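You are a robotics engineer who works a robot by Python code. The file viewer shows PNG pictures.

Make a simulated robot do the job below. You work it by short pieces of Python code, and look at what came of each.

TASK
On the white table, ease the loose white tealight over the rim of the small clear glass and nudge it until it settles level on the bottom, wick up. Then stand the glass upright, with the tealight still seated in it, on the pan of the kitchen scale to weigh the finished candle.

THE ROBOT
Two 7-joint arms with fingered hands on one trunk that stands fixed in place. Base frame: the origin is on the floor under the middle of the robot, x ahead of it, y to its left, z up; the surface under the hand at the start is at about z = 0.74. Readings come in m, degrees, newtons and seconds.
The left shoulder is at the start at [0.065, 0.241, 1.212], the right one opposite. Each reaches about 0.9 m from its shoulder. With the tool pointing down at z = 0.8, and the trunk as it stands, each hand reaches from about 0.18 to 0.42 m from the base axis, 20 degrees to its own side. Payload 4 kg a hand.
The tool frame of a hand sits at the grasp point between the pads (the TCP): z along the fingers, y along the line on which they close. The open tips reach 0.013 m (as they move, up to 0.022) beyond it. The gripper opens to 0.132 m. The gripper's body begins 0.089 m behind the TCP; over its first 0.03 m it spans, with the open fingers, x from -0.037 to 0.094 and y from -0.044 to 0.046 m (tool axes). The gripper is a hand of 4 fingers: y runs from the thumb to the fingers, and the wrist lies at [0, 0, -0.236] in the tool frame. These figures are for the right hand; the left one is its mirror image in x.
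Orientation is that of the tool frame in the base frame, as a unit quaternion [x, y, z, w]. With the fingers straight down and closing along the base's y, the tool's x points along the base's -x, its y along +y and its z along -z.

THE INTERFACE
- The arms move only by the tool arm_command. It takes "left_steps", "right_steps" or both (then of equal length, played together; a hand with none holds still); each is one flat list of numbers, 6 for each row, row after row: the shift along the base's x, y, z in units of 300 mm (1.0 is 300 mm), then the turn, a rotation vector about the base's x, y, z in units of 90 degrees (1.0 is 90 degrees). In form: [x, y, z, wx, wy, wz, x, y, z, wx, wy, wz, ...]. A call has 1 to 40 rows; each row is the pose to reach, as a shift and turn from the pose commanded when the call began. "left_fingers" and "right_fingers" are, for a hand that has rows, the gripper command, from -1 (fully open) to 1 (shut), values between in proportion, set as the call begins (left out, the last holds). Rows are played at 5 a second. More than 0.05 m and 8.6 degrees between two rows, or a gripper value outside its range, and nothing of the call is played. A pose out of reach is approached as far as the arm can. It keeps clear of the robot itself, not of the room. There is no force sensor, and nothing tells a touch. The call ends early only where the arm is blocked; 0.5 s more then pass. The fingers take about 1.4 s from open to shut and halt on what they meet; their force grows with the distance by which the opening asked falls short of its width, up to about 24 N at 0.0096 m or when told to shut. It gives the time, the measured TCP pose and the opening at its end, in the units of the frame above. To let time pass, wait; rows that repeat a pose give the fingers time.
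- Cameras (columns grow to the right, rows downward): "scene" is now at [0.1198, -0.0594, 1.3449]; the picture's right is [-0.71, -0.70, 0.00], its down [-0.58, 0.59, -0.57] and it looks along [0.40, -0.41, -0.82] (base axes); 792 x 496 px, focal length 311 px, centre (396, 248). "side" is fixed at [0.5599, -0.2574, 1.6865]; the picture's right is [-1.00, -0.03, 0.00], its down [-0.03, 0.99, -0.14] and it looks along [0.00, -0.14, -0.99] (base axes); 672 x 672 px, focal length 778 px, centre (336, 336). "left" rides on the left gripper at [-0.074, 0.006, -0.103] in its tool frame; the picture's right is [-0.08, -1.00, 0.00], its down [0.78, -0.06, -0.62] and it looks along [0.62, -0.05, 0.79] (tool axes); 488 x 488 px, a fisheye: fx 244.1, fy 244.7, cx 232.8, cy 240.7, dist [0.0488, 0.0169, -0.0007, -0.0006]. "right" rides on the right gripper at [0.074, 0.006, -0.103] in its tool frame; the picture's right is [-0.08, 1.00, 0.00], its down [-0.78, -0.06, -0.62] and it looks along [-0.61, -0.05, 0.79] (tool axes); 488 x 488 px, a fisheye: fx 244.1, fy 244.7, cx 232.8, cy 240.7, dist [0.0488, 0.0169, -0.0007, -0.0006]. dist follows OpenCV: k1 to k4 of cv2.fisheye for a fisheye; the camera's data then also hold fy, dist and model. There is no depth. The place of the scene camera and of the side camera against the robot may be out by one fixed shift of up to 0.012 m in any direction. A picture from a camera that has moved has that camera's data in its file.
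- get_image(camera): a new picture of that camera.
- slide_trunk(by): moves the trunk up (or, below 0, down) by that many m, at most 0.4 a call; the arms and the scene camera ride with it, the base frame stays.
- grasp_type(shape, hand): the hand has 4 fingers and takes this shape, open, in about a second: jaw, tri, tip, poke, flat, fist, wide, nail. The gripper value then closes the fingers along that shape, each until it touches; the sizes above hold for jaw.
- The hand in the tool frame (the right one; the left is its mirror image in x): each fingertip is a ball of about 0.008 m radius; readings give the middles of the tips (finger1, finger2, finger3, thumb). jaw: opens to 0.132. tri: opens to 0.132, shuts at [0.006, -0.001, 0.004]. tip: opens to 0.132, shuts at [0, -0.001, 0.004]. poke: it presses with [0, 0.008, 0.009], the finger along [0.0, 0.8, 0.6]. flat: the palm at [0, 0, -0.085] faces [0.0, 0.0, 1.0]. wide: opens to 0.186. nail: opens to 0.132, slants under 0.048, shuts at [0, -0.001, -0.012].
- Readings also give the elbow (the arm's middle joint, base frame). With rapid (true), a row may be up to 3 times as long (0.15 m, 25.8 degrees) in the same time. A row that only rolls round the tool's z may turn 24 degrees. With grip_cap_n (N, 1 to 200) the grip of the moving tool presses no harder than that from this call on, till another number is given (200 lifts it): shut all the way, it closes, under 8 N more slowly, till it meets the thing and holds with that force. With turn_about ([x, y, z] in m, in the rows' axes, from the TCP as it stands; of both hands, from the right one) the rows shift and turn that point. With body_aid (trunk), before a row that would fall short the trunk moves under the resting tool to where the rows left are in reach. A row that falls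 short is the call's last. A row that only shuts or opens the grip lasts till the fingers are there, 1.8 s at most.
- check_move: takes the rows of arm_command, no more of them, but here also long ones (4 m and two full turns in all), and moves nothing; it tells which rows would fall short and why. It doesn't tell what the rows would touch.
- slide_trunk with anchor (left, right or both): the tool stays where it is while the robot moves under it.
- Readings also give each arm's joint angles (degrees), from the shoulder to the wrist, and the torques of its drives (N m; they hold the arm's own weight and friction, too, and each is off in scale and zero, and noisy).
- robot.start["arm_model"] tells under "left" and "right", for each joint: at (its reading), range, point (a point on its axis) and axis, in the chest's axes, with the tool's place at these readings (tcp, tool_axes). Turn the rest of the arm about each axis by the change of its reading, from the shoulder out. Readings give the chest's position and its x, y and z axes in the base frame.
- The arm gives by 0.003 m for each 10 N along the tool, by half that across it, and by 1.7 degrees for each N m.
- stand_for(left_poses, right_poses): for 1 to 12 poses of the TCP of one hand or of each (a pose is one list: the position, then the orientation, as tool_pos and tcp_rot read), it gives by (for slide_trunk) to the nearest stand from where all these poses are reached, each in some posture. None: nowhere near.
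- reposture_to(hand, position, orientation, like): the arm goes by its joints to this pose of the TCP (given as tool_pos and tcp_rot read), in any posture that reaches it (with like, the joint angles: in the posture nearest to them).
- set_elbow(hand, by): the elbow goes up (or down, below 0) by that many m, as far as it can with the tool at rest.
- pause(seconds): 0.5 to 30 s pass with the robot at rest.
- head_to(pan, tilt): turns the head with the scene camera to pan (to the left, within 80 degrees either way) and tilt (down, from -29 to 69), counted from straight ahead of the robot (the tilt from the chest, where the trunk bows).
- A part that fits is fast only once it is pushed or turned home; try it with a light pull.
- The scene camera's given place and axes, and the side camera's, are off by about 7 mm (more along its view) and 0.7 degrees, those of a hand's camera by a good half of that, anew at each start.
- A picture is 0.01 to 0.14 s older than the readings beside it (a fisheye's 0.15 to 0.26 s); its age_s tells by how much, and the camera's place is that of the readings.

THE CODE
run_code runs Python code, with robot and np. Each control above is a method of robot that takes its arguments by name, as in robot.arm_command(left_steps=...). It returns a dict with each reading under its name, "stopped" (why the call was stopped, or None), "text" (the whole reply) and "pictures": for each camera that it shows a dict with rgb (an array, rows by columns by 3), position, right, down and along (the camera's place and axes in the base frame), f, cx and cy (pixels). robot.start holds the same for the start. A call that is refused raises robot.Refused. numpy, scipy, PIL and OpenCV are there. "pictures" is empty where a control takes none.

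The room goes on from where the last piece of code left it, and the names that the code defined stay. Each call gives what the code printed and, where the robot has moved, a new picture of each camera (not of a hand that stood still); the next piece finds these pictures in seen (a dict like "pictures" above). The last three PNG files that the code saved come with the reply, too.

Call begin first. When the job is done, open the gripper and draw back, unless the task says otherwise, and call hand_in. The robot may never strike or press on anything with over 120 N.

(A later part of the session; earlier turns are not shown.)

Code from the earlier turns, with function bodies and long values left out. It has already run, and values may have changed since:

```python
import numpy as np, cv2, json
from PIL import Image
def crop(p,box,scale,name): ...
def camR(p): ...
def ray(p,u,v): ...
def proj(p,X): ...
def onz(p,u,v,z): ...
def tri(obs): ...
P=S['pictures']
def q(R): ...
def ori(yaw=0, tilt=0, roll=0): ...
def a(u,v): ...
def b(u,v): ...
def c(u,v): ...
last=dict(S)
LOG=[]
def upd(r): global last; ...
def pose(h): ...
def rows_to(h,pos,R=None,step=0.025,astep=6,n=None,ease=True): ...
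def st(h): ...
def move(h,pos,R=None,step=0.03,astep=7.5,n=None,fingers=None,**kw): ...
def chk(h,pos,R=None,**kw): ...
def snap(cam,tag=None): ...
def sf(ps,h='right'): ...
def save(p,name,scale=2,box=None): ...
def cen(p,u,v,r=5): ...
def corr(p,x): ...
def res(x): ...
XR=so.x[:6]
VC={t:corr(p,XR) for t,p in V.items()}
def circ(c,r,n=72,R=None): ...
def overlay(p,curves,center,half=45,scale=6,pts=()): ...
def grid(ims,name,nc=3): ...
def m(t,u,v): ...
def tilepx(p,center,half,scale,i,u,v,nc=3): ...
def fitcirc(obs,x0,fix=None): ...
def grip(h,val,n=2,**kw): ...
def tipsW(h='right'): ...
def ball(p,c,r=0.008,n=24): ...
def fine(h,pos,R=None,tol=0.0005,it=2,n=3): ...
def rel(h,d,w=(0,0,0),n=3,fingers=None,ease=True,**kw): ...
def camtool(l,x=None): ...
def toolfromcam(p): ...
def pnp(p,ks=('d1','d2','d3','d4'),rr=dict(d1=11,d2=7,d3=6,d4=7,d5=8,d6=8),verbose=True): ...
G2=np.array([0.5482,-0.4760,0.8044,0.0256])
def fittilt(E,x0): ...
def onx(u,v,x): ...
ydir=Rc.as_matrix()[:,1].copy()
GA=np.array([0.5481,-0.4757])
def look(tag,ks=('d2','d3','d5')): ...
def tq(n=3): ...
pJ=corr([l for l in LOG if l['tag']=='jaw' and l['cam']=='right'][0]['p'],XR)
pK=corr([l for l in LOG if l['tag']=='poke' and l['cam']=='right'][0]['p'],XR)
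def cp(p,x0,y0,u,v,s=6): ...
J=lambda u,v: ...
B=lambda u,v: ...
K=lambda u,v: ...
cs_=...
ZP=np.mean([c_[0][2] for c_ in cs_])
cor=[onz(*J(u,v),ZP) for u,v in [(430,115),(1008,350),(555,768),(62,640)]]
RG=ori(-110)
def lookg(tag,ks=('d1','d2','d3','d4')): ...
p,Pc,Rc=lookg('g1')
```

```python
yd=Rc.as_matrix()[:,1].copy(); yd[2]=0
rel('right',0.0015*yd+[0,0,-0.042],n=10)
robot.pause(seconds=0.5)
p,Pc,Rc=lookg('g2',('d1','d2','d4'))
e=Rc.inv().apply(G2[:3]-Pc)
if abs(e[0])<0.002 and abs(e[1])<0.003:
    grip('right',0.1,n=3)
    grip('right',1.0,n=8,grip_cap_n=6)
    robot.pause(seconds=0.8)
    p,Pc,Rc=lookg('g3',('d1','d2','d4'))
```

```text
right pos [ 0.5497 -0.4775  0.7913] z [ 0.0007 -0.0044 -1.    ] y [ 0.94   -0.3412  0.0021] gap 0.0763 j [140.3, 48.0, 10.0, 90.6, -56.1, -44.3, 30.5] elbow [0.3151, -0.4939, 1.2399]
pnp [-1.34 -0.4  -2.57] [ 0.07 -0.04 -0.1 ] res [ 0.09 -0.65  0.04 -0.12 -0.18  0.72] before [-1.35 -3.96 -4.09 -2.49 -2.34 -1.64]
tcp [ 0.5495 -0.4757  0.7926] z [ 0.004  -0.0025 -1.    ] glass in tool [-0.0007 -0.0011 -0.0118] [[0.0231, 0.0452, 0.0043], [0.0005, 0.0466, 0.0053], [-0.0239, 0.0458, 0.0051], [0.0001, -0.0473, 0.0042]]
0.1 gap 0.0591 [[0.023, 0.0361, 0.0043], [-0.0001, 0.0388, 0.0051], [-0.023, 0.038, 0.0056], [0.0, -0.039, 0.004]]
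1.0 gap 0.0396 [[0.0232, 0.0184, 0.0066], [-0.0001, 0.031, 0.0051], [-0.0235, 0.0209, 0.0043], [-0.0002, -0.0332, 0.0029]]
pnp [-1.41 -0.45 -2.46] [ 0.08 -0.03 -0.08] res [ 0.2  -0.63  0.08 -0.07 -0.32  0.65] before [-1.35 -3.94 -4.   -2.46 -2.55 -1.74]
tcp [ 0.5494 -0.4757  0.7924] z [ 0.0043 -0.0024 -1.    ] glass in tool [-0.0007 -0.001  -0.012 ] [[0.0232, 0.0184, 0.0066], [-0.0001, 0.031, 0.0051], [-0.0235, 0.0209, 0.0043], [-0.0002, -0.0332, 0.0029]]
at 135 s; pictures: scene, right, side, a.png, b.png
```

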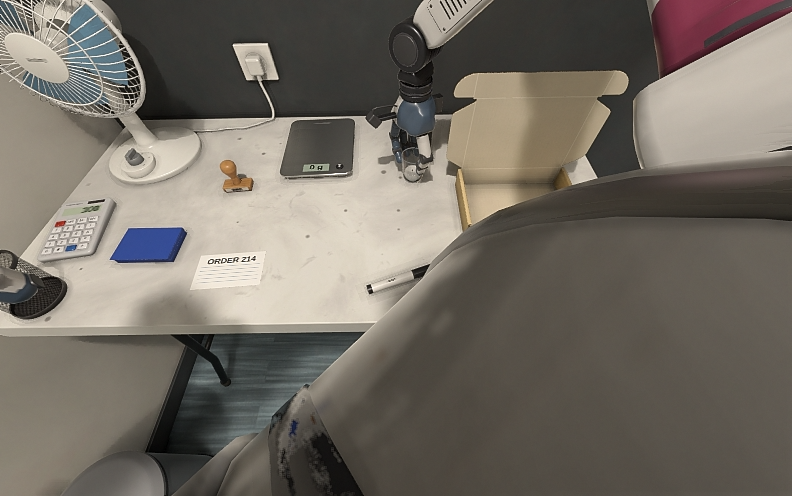

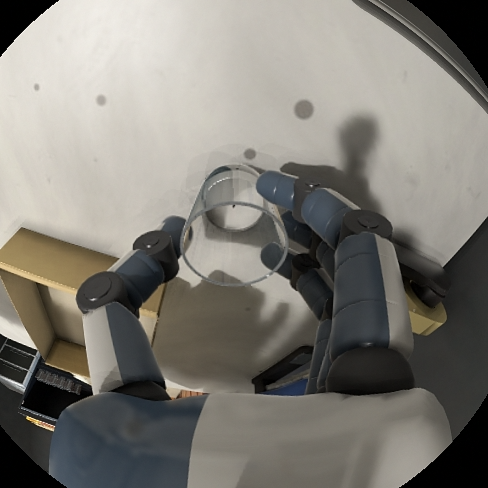

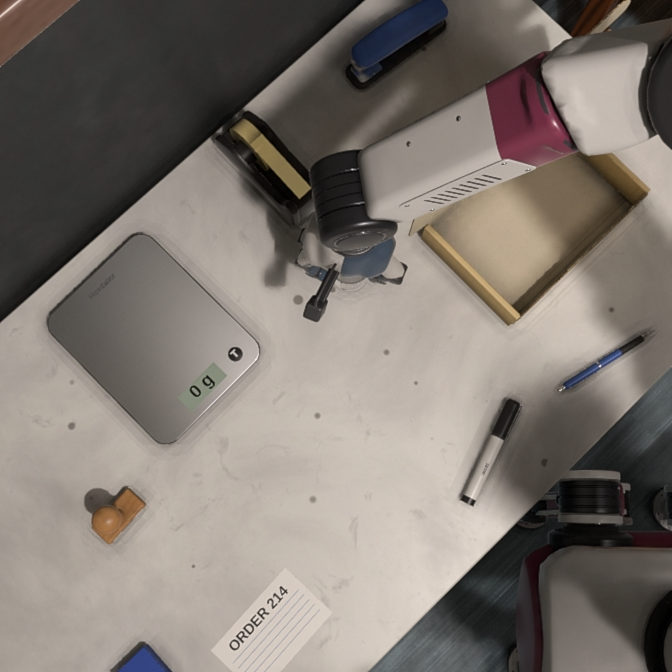

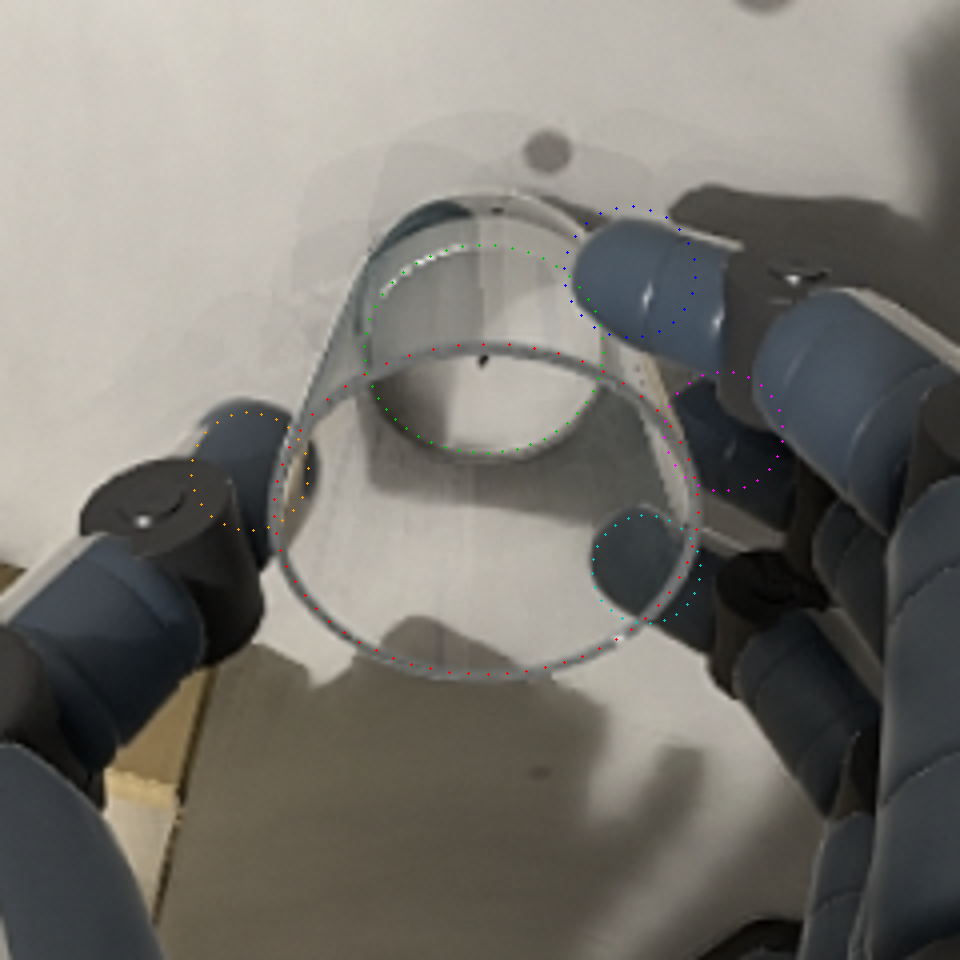

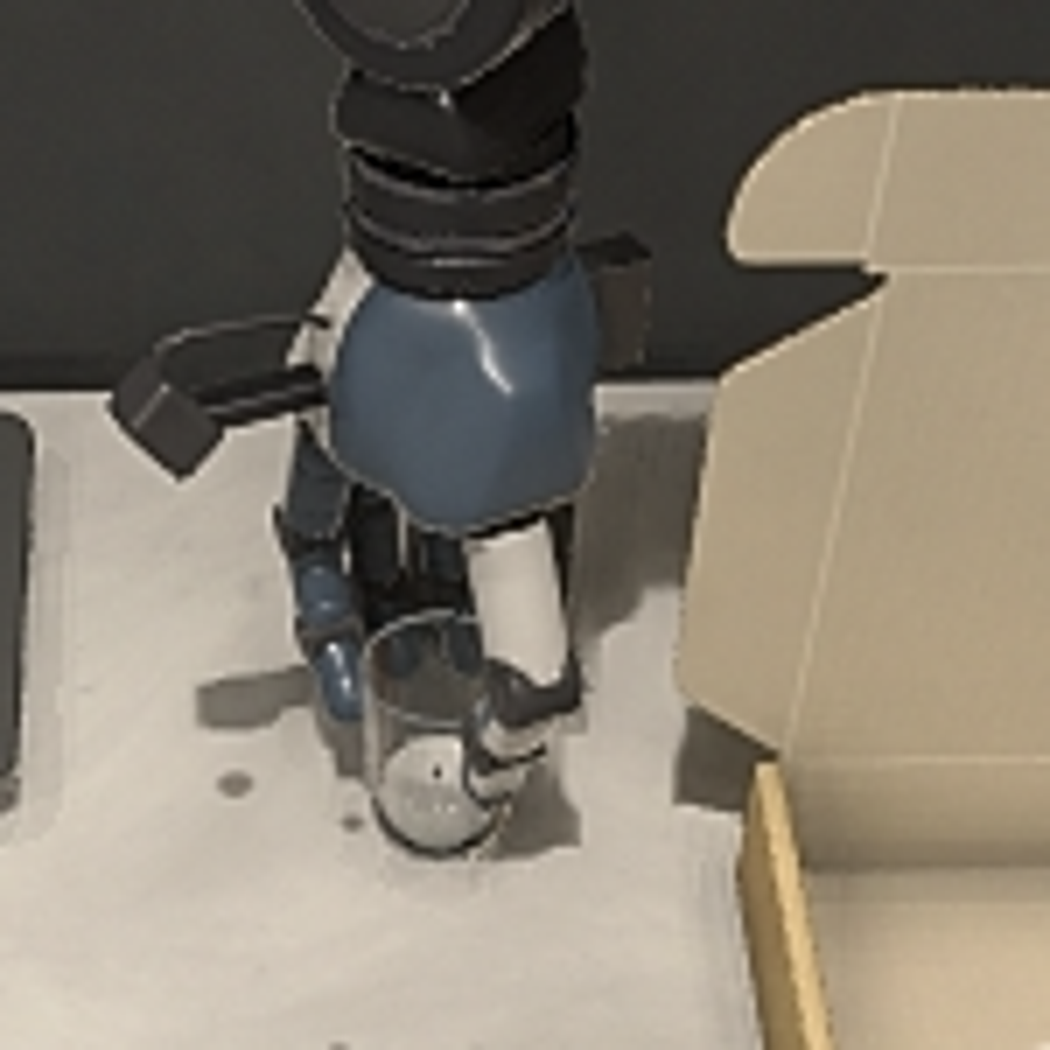

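```python
ref=LOG[-2]['p']['rgb']; ZG=0.7922
def cmp(tag):
    p=snap('right',tag)
    Image.fromarray(np.hstack([np.array(Image.fromarray(s).crop((160,145,320,305)).resize((720,720),Image.BICUBIC)) for s in (ref,p['rgb'])])).save('a.png')
    print(last['right_fingertips'],last['right_finger_gap']); return corr(p,XR)
rel('right',[0,0,0.012],n=5)
rel('right',[0.004,0.006,0.036],n=6)
robot.pause(seconds=0.6)
p=cmp('l1')
chk('right',[0.63,-0.40,0.84],None)
chk('right',[0.68,-0.39,0.84],None)
chk('right',[0.779,-0.388,0.84],None)
```

```text
right pos [ 0.5498 -0.4767  0.8014] z [-0.0023  0.0033 -1.    ] y [ 0.94   -0.3412 -0.0033] gap 0.0385 j [142.2, 48.3, 9.7, 90.8, -55.3, -46.1, 29.7] elbow [0.3082, -0.4907, 1.2476]
right pos [ 0.5541 -0.4709  0.8399] z [-0.0023  0.0033 -1.    ] y [ 0.94   -0.3412 -0.0033] gap 0.0385 j [147.2, 47.3, 9.0, 91.8, -53.7, -49.8, 29.7] elbow [0.2999, -0.4899, 1.2659]
[[0.0232, 0.0184, 0.0066], [-0.0001, 0.031, 0.0051], [-0.0235, 0.0209, 0.0043], [-0.0002, -0.0332, 0.0029]] 0.0385
every row is in reach
right fingertips at the last pose, as now bent (base frame): [[0.655, -0.385, 0.833], [0.659, -0.411, 0.834], [0.641, -0.429, 0.834], [0.598, -0.389, 0.836]]
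every row is in reach
right fingertips at the last pose, as now bent (base frame): [[0.705, -0.375, 0.833], [0.709, -0.401, 0.834], [0.691, -0.419, 0.834], [0.648, -0.379, 0.836]]
right hand would fall short: row 12, 13, 14, 15 (row 12: the arm is stretched; short by 0.004 m and 0.0 degrees; the last pose is in reach with the trunk moved by -0.1 m; with body_aid the robot looks for a place from which the rows are in reach)
right fingertips at the last pose, as now bent (base frame): [[0.804, -0.373, 0.833], [0.808, -0.399, 0.834], [0.79, -0.417, 0.834], [0.747, -0.377, 0.836]]
at 139 s; pictures: scene, right, side, a.png
```

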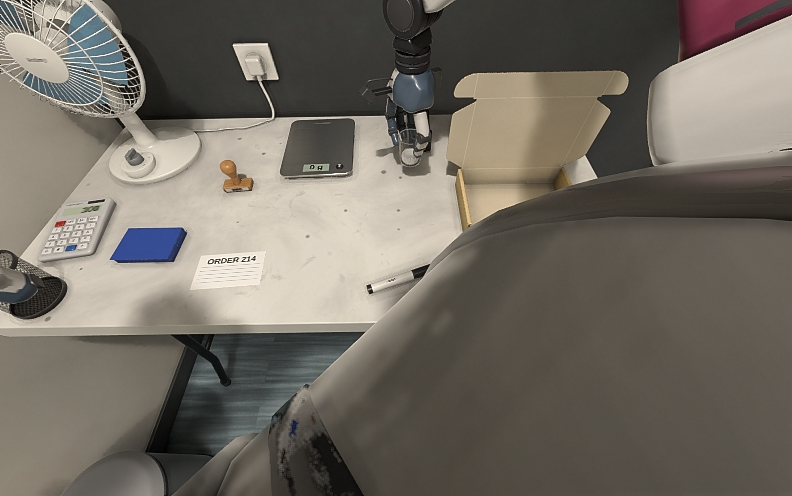

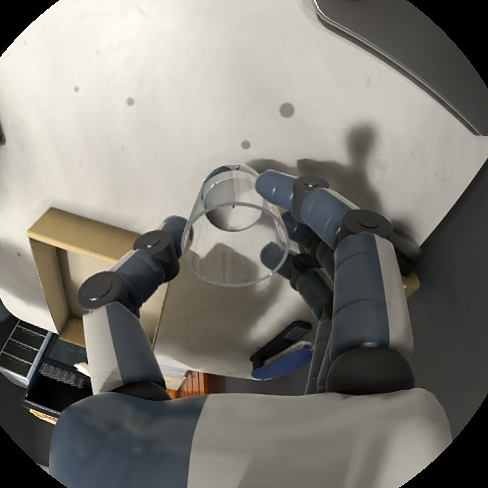

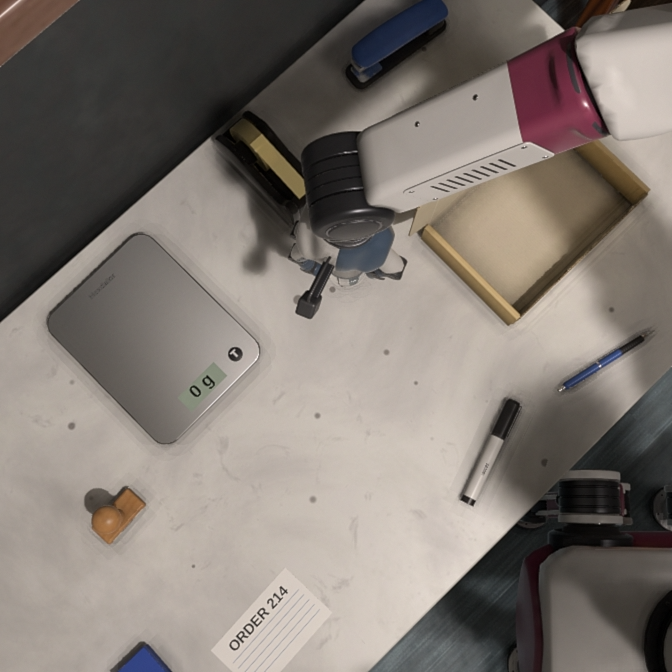

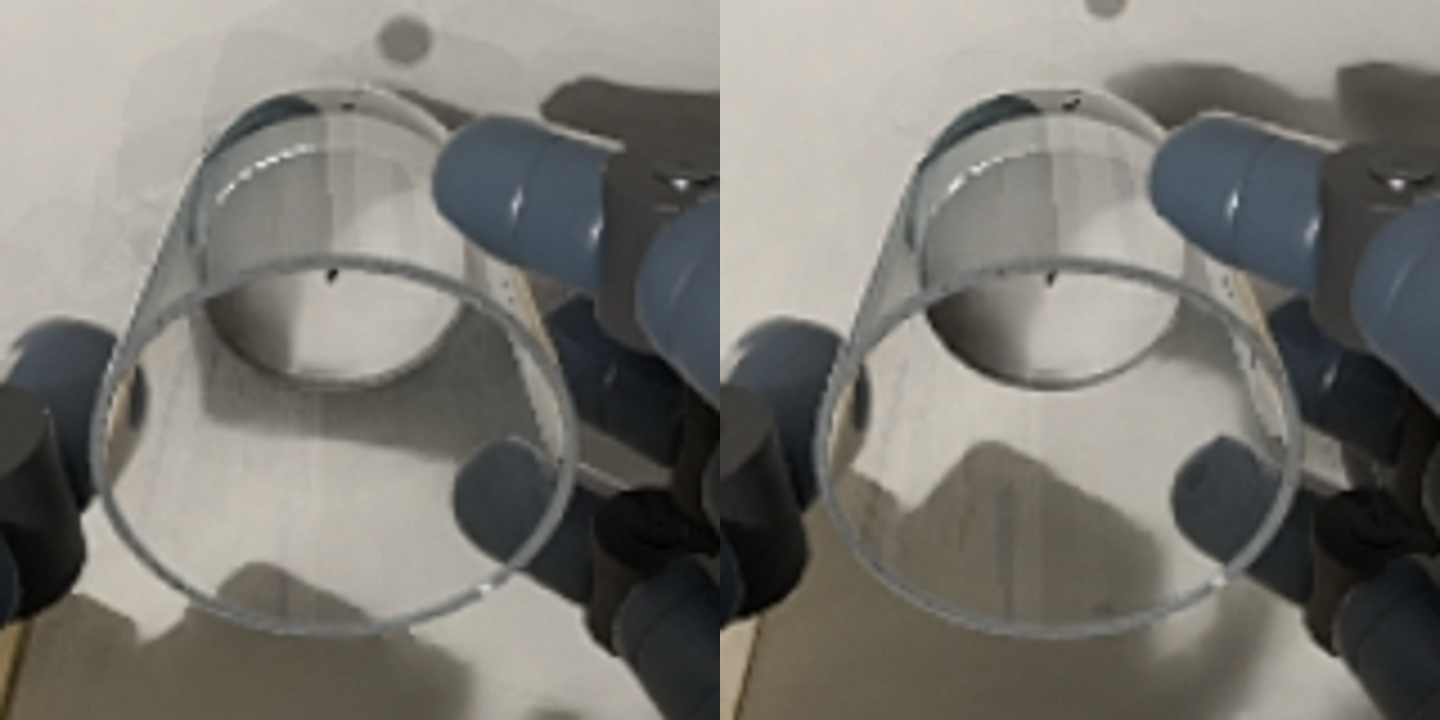

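```python
move('right',[0.66,-0.40,0.848],None,step=0.015)
r=upd(robot.slide_trunk(by=-0.07,anchor='both')); print(r['text'])
robot.pause(seconds=0.5)
p=cmp('l2')
chk('right',[0.779,-0.388,0.845],None); chk('right',[0.779,-0.388,0.81],None); chk('right',[0.779,-0.388,0.88],None)
```

```text
right pos [ 0.6606 -0.3995  0.8476] z [ 0.0061  0.0018 -1.    ] y [ 0.94   -0.3412  0.0051] gap 0.0385 j [129.5, 33.5, 23.6, 69.8, -44.1, -56.6, 28.3] elbow [0.3797, -0.4205, 1.2394]
clock: 143.4
left_tool_pos: [0.4206, 0.1225, 1.0802]
left_tcp_rot: [-0.001, 1.0, 0.0, -0.001]
left_finger_gap: 0.1317
left_shape: jaw
left_fingertips: [[-0.0226, 0.0735, 0.0047], [0.0002, 0.0736, 0.0048], [0.0231, 0.074, 0.005], [-0.0006, -0.0757, 0.0039]]
left_joint angles: [160.7, 38.1, 89.6, 118.9, 134.9, 96.2, -6.6]
left_joint torques: [10.29, -1.38, 4.89, -3.4, 0.1, -0.14, 0.1]
left_elbow: [0.362, 0.4311, 1.261]
right_tool_pos: [0.6602, -0.4005, 0.8466]
right_tcp_rot: [0.819, 0.574, 0.0, -0.001]
right_finger_gap: 0.0384
right_shape: jaw
right_fingertips: [[0.0232, 0.0184, 0.0066], [-0.0001, 0.031, 0.0051], [-0.0235, 0.0209, 0.0043], [-0.0002, -0.0332, 0.0029]]
right_joint angles: [158.9, 38.4, 19.1, 85.4, -47.6, -60.1, 33.7]
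right_joint torques: [18.12, -6.21, 5.25, -3.71, 0.11, -0.07, 0.03]
right_elbow: [0.3781, -0.4487, 1.2231]
trunk travel left (down, up): [-0.072, 0.279]
chest position: [0.1415, 0.0003, 1.0626]
chest axes: [[0.9043, 0.0, -0.4269], [0.0, 1.0, 0.0], [0.4269, 0.0, 0.9043]]
head pan, tilt: [-45.6, 55.4]
[[0.0232, 0.0184, 0.0066], [-0.0001, 0.031, 0.0051], [-0.0235, 0.0209, 0.0043], [-0.0002, -0.0332, 0.0029]] 0.0384
every row is in reach
right fingertips at the last pose, as now bent (base frame): [[0.804, -0.372, 0.84], [0.807, -0.398, 0.841], [0.79, -0.416, 0.841], [0.747, -0.376, 0.843]]
every row is in reach
right fingertips at the last pose, as now bent (base frame): [[0.804, -0.372, 0.805], [0.807, -0.398, 0.806], [0.79, -0.416, 0.806], [0.747, -0.376, 0.808]]
every row is in reach
right fingertips at the last pose, as now bent (base frame): [[0.804, -0.372, 0.875], [0.807, -0.398, 0.876], [0.79, -0.416, 0.876], [0.747, -0.376, 0.878]]
at 144 s; pictures: scene, right, side, a.png
```

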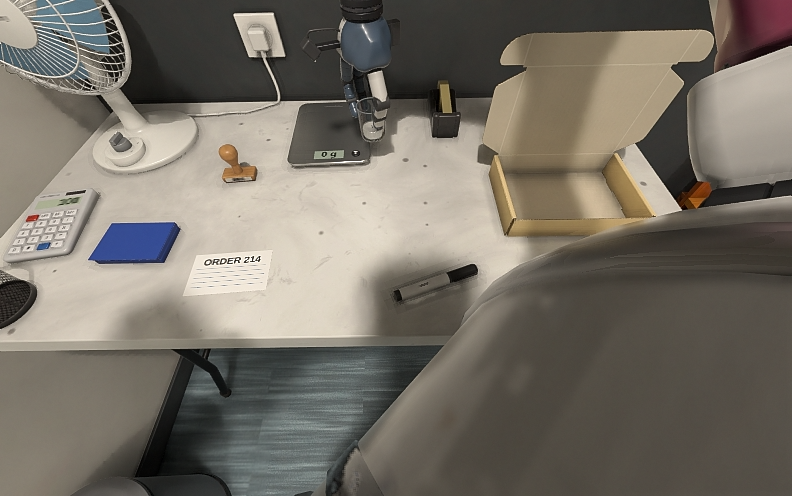

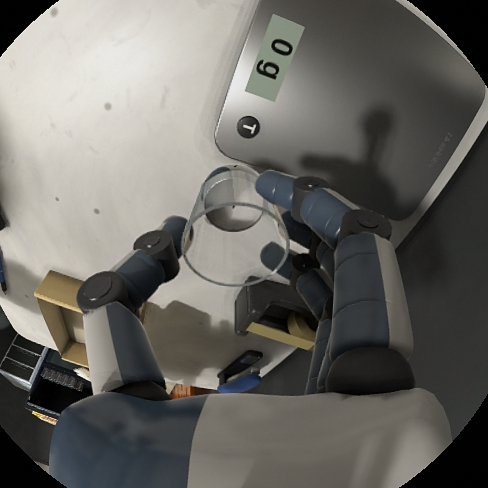

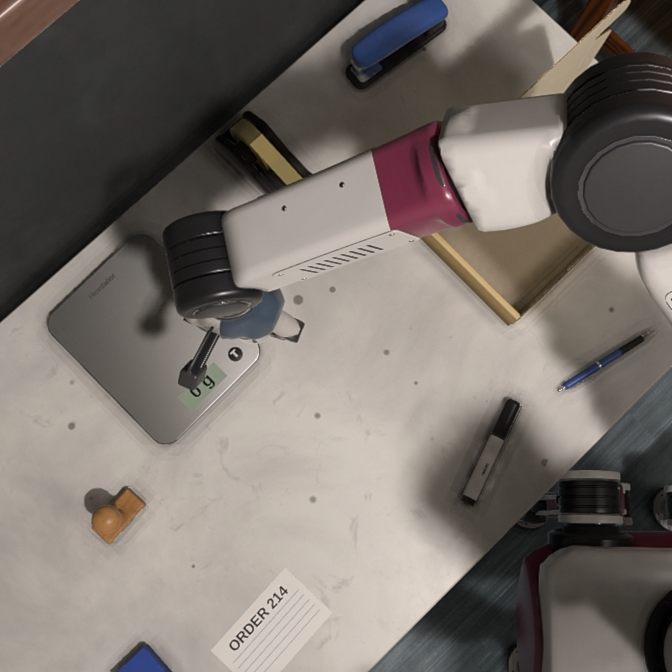

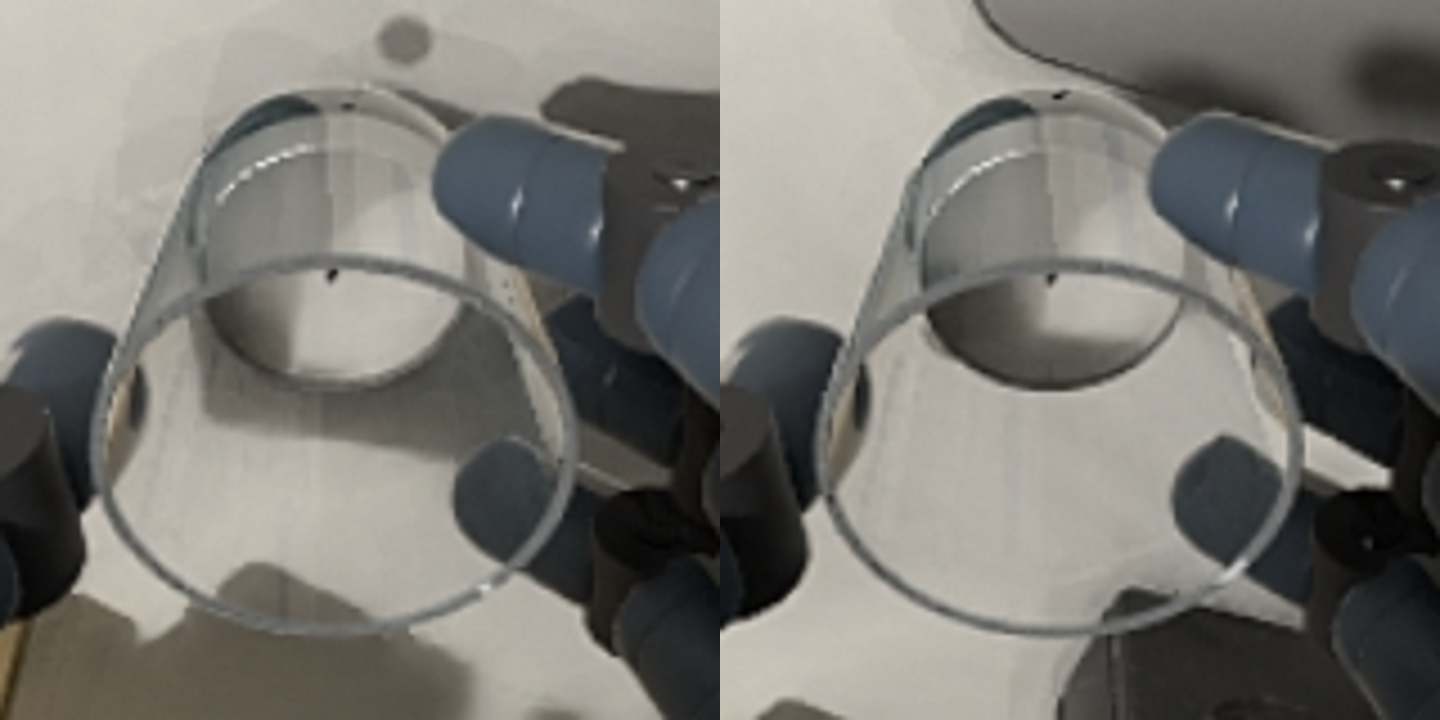

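```python
move('right',[0.779,-0.388,0.845],None,step=0.015)
move('right',[0.779,-0.388,0.822],None,step=0.008)
robot.pause(seconds=0.6)
p=cmp('s1'); Pc,Rc=toolfromcam(p); print(Pc,Rc.as_matrix()[:,2])
save(p,'b.png',3,(60,60,330,300))
ps=snap('scene','s1'); save(ps,'c.png',8,(270,60,400,180))
```

```text
right pos [ 0.7771 -0.3882  0.8461] z [ 0.0061  0.0018 -1.    ] y [ 0.9394 -0.3427  0.0051] gap 0.0384 j [137.8, 25.0, 29.1, 44.7, -37.6, -73.8, 20.5] elbow [0.4666, -0.3714, 1.1458]
right pos [ 0.7801 -0.3867  0.8214] z [ 0.0061  0.0018 -1.    ] y [ 0.9394 -0.3427  0.0051] gap 0.0384 j [135.3, 24.7, 29.0, 44.0, -37.3, -71.7, 20.2] elbow [0.4688, -0.3698, 1.1359]
[[0.0232, 0.0184, 0.0066], [-0.0001, 0.031, 0.0051], [-0.0235, 0.0209, 0.0043], [-0.0002, -0.0332, 0.0029]] 0.0384
[ 0.7802 -0.3872  0.8232] [ 0.0077  0.0023 -1.    ]
at 149 s; pictures: scene, right, side, a.png, b.png, c.png
```

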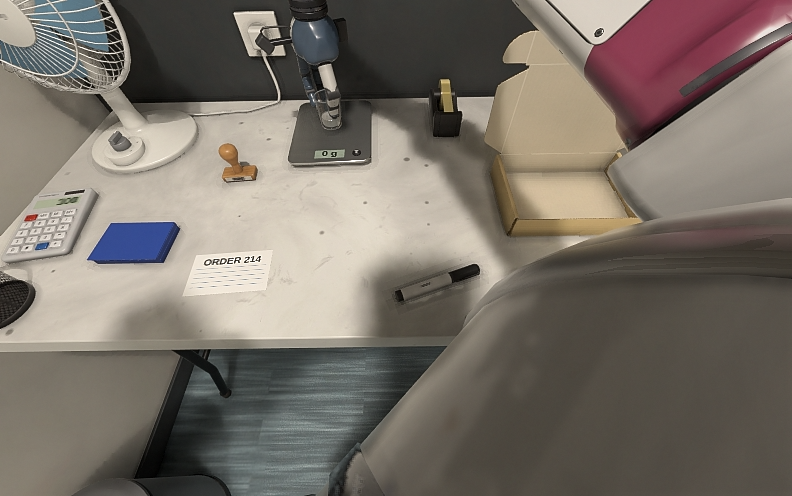

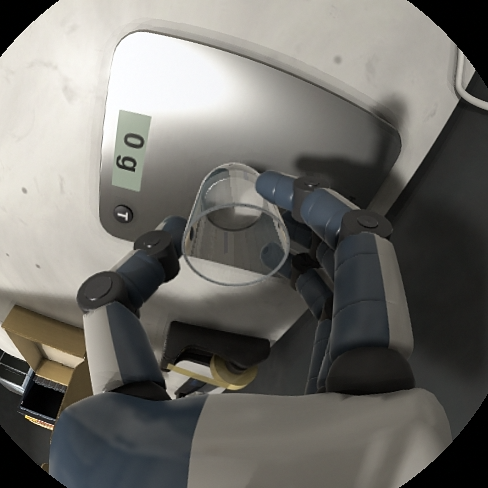

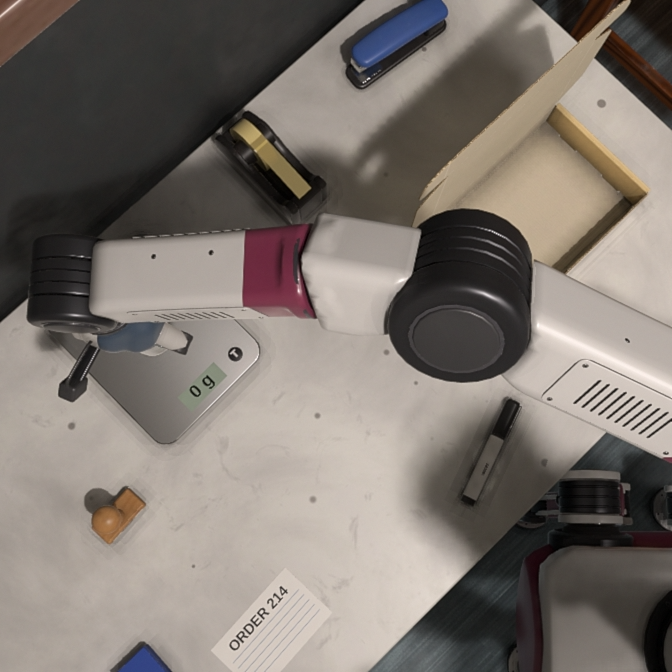

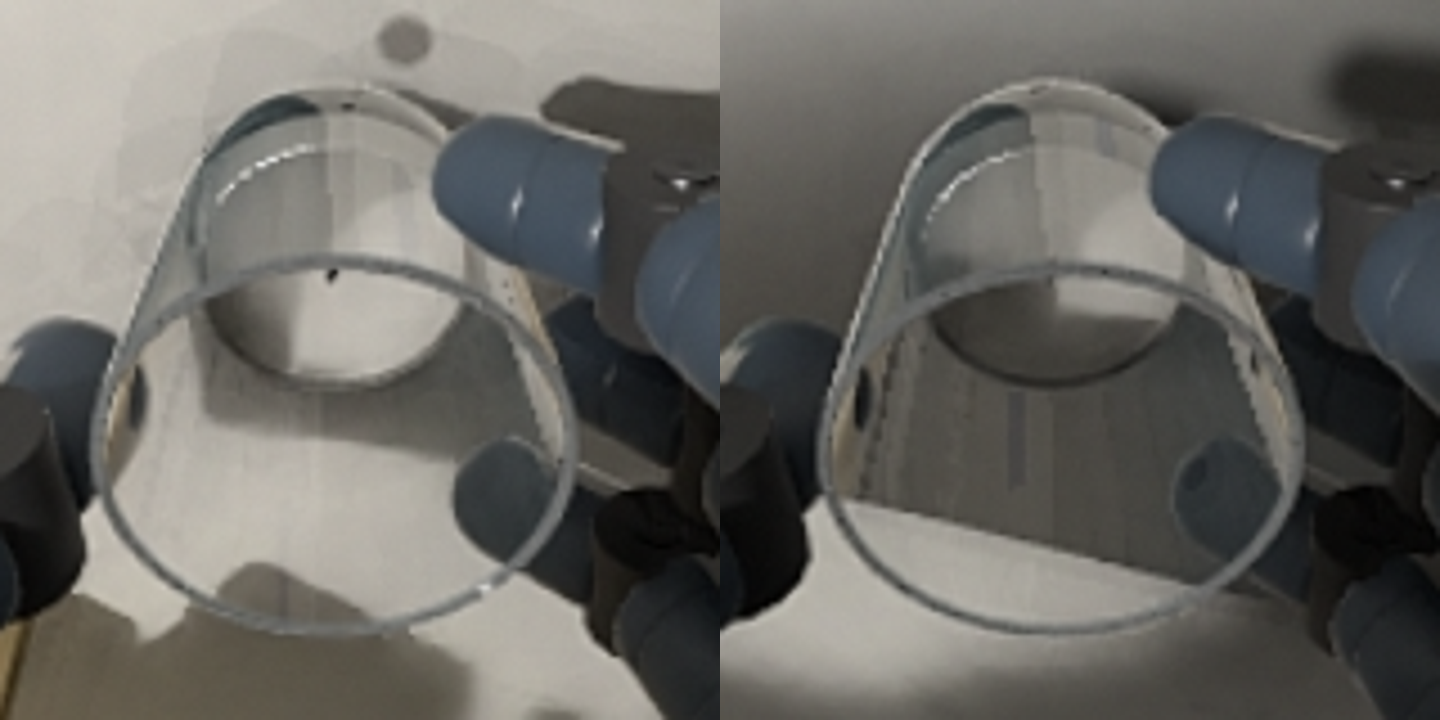

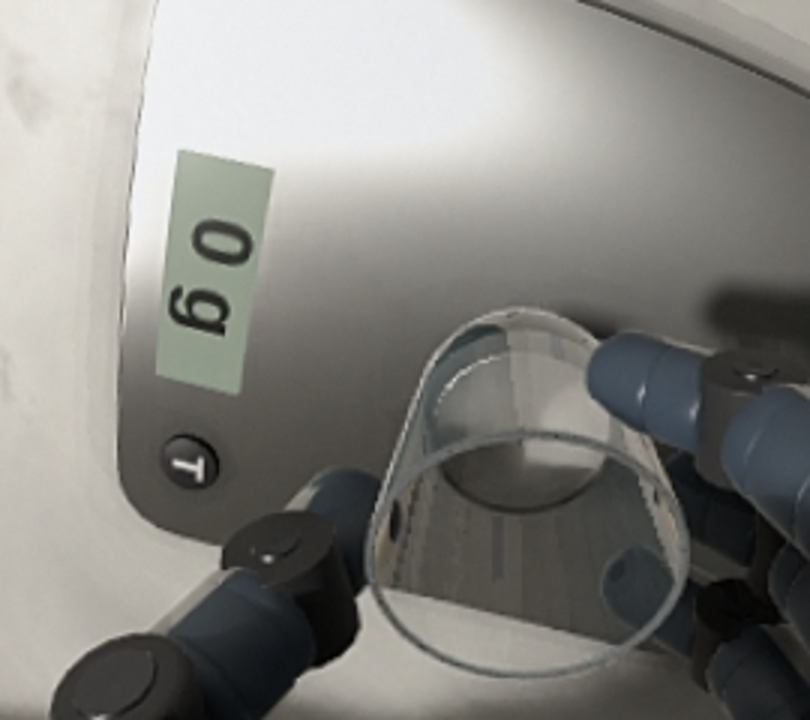

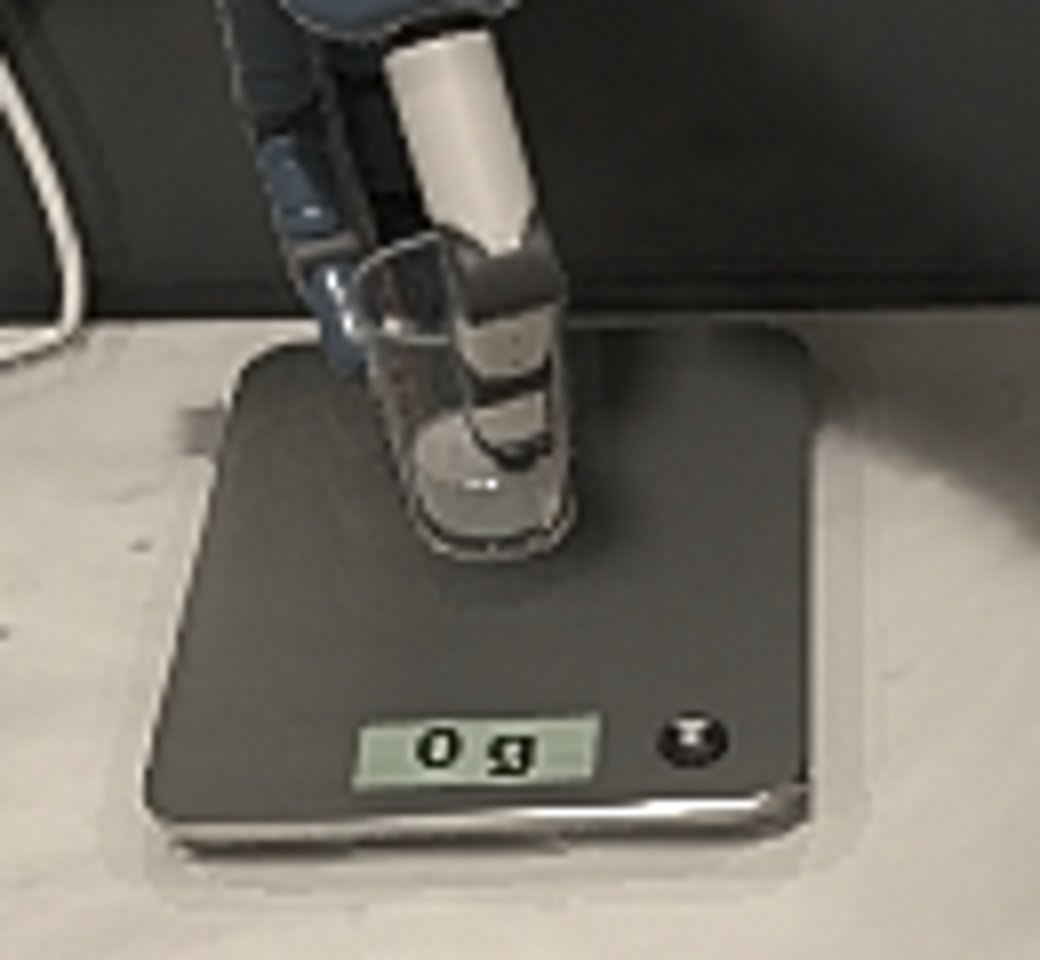

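```python
def disp():
    s=snap('side','d'); return s['rgb'][360:412,176:230].astype(float)
d0=disp(); ds=[d0]
def dch(a,b):
    a=a.mean(2);b=b.mean(2); a=a/np.median(a); b=b/np.median(b); return (abs(a-b)>0.3).sum()
rel('right',[0,0,-0.007],n=5)
for i in range(9):
    robot.pause(seconds=0.8); d=disp(); ds.append(d); c_=dch(d,d0); print(i,c_,last['right_tool_pos'],last['right_joint torques'][0])
    if c_>12: break
    rel('right',[0,0,-0.001],n=2)
Image.fromarray(np.hstack([np.array(Image.fromarray(d.astype(np.uint8)).resize((216,208),Image.BICUBIC)) for d in ds])).save('b.png')
p=cmp('s2')
```

```text
right pos [ 0.7822 -0.3876  0.8131] z [ 0.0061  0.0018 -1.    ] y [ 0.9394 -0.3427  0.0051] gap 0.0383 j [134.4, 24.5, 29.0, 43.6, -37.1, -71.2, 20.1] elbow [0.4731, -0.3704, 1.1269]
0 0 [0.7822, -0.3876, 0.8131] 23.09
right pos [ 0.7804 -0.3874  0.8138] z [ 0.0061  0.0018 -1.    ] y [ 0.9394 -0.3427  0.0051] gap 0.0383 j [134.5, 24.6, 28.9, 43.8, -37.2, -71.1, 20.2] elbow [0.4696, -0.3725, 1.1286]
1 0 [0.7804, -0.3874, 0.8138] 22.12
right pos [ 0.7801 -0.3878  0.8134] z [ 0.0061  0.0018 -1.    ] y [ 0.9394 -0.3427  0.0051] gap 0.0387 j [134.3, 24.6, 28.9, 43.7, -37.1, -71.0, 20.1] elbow [0.4717, -0.371, 1.128]
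2 0 [0.7801, -0.3878, 0.8134] 22.49
right pos [ 0.7801 -0.3878  0.8133] z [ 0.0061  0.0018 -1.    ] y [ 0.9394 -0.3427  0.0051] gap 0.0387 j [134.3, 24.6, 28.9, 43.7, -37.1, -70.9, 20.1] elbow [0.4717, -0.371, 1.128]
3 0 [0.7801, -0.3878, 0.8133] 22.19
right pos [ 0.7801 -0.3867  0.8103] z [ 0.0061  0.0018 -1.    ] y [ 0.9394 -0.3427  0.0051] gap 0.0387 j [134.1, 24.6, 28.9, 43.6, -37.1, -70.8, 20.1] elbow [0.4715, -0.3684, 1.1271]
4 0 [0.7801, -0.3867, 0.8103] 22.81
right pos [ 0.7797 -0.3869  0.8099] z [ 0.0061  0.0018 -1.    ] y [ 0.9394 -0.3427  0.0051] gap 0.0387 j [134.2, 24.6, 28.9, 43.8, -37.1, -70.7, 20.1] elbow [0.47, -0.3704, 1.1268]
5 0 [0.7797, -0.3869, 0.8099] 22.13
right pos [ 0.781  -0.3873  0.81  ] z [ 0.0061  0.0018 -1.    ] y [ 0.9394 -0.3427  0.0051] gap 0.0379 j [134.1, 24.6, 28.9, 43.8, -37.1, -70.6, 20.1] elbow [0.4728, -0.3724, 1.1278]
6 256 [0.781, -0.3873, 0.81] 21.34
[[0.0232, 0.0184, 0.0066], [0.0004, 0.0308, 0.0061], [-0.0229, 0.0213, 0.0064], [-0.0002, -0.0332, 0.0029]] 0.0379
at 159 s; pictures: scene, right, side, b.png, a.png
```

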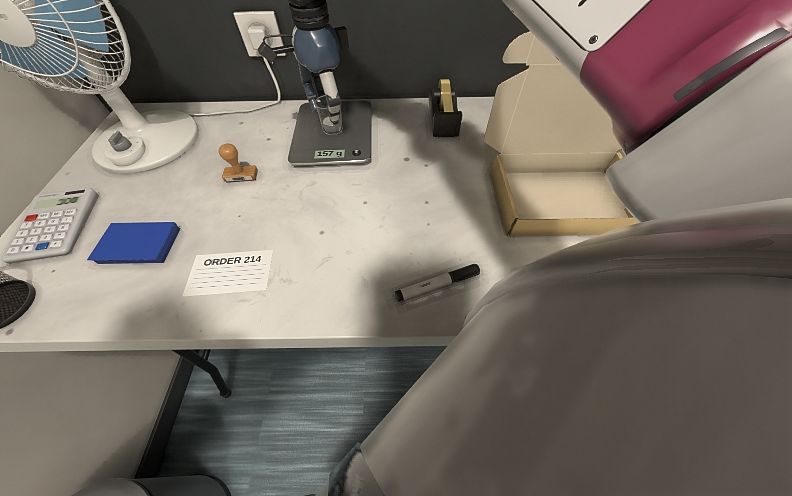

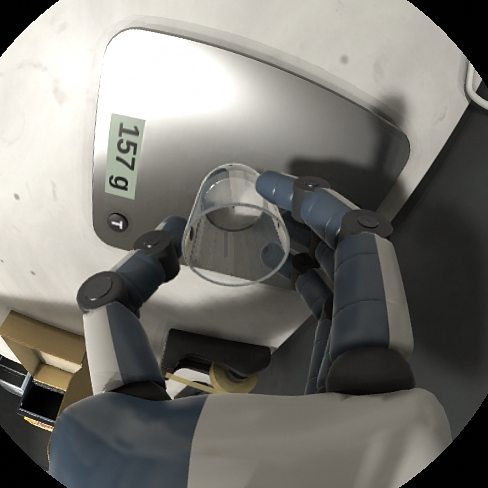

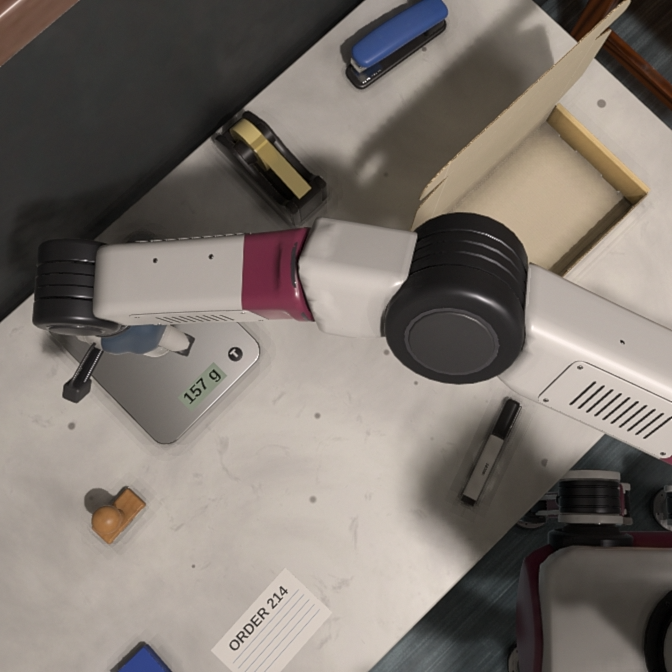

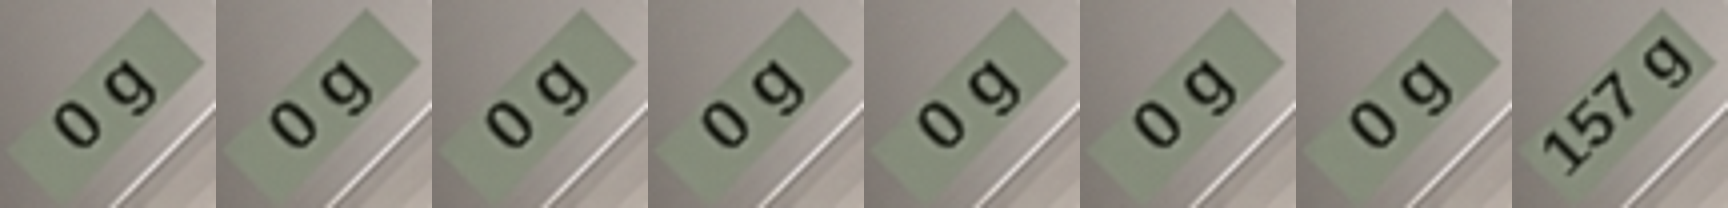

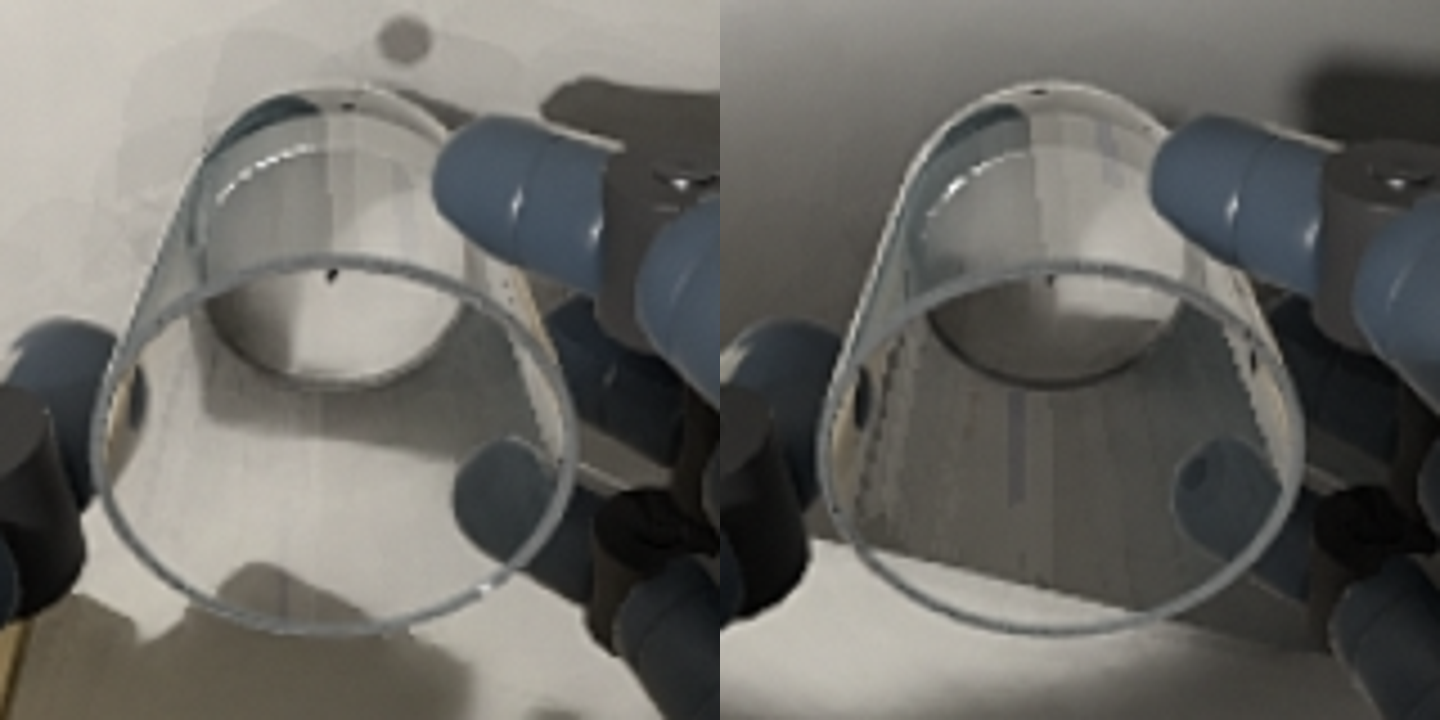

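```python
grip('right',-0.15,n=5)
robot.pause(seconds=1.0)
p=cmp('s3')
if last['right_finger_gap']>0.07:
    rel('right',[0,0,0.055],n=9)
    robot.pause(seconds=1.0)
p=corr(snap('right','s4'),XR); save(p,'b.png',4,(90,90,330,290))
```

```text
-0.15 gap 0.0761 [[0.0225, 0.0461, 0.0048], [-0.0001, 0.046, 0.0045], [-0.0232, 0.0462, 0.0045], [0.0002, -0.0486, 0.0039]]
[[0.0225, 0.0461, 0.0048], [-0.0001, 0.046, 0.0045], [-0.0232, 0.0462, 0.0045], [0.0002, -0.0486, 0.0039]] 0.0761
right pos [ 0.7793 -0.388   0.8626] z [ 0.0061  0.0018 -1.    ] y [ 0.9394 -0.3427  0.0051] gap 0.0761 j [138.8, 24.1, 28.2, 42.9, -36.2, -75.8, 19.6] elbow [0.464, -0.3673, 1.1507]
at 165 s; pictures: scene, right, side, a.png, b.png
```

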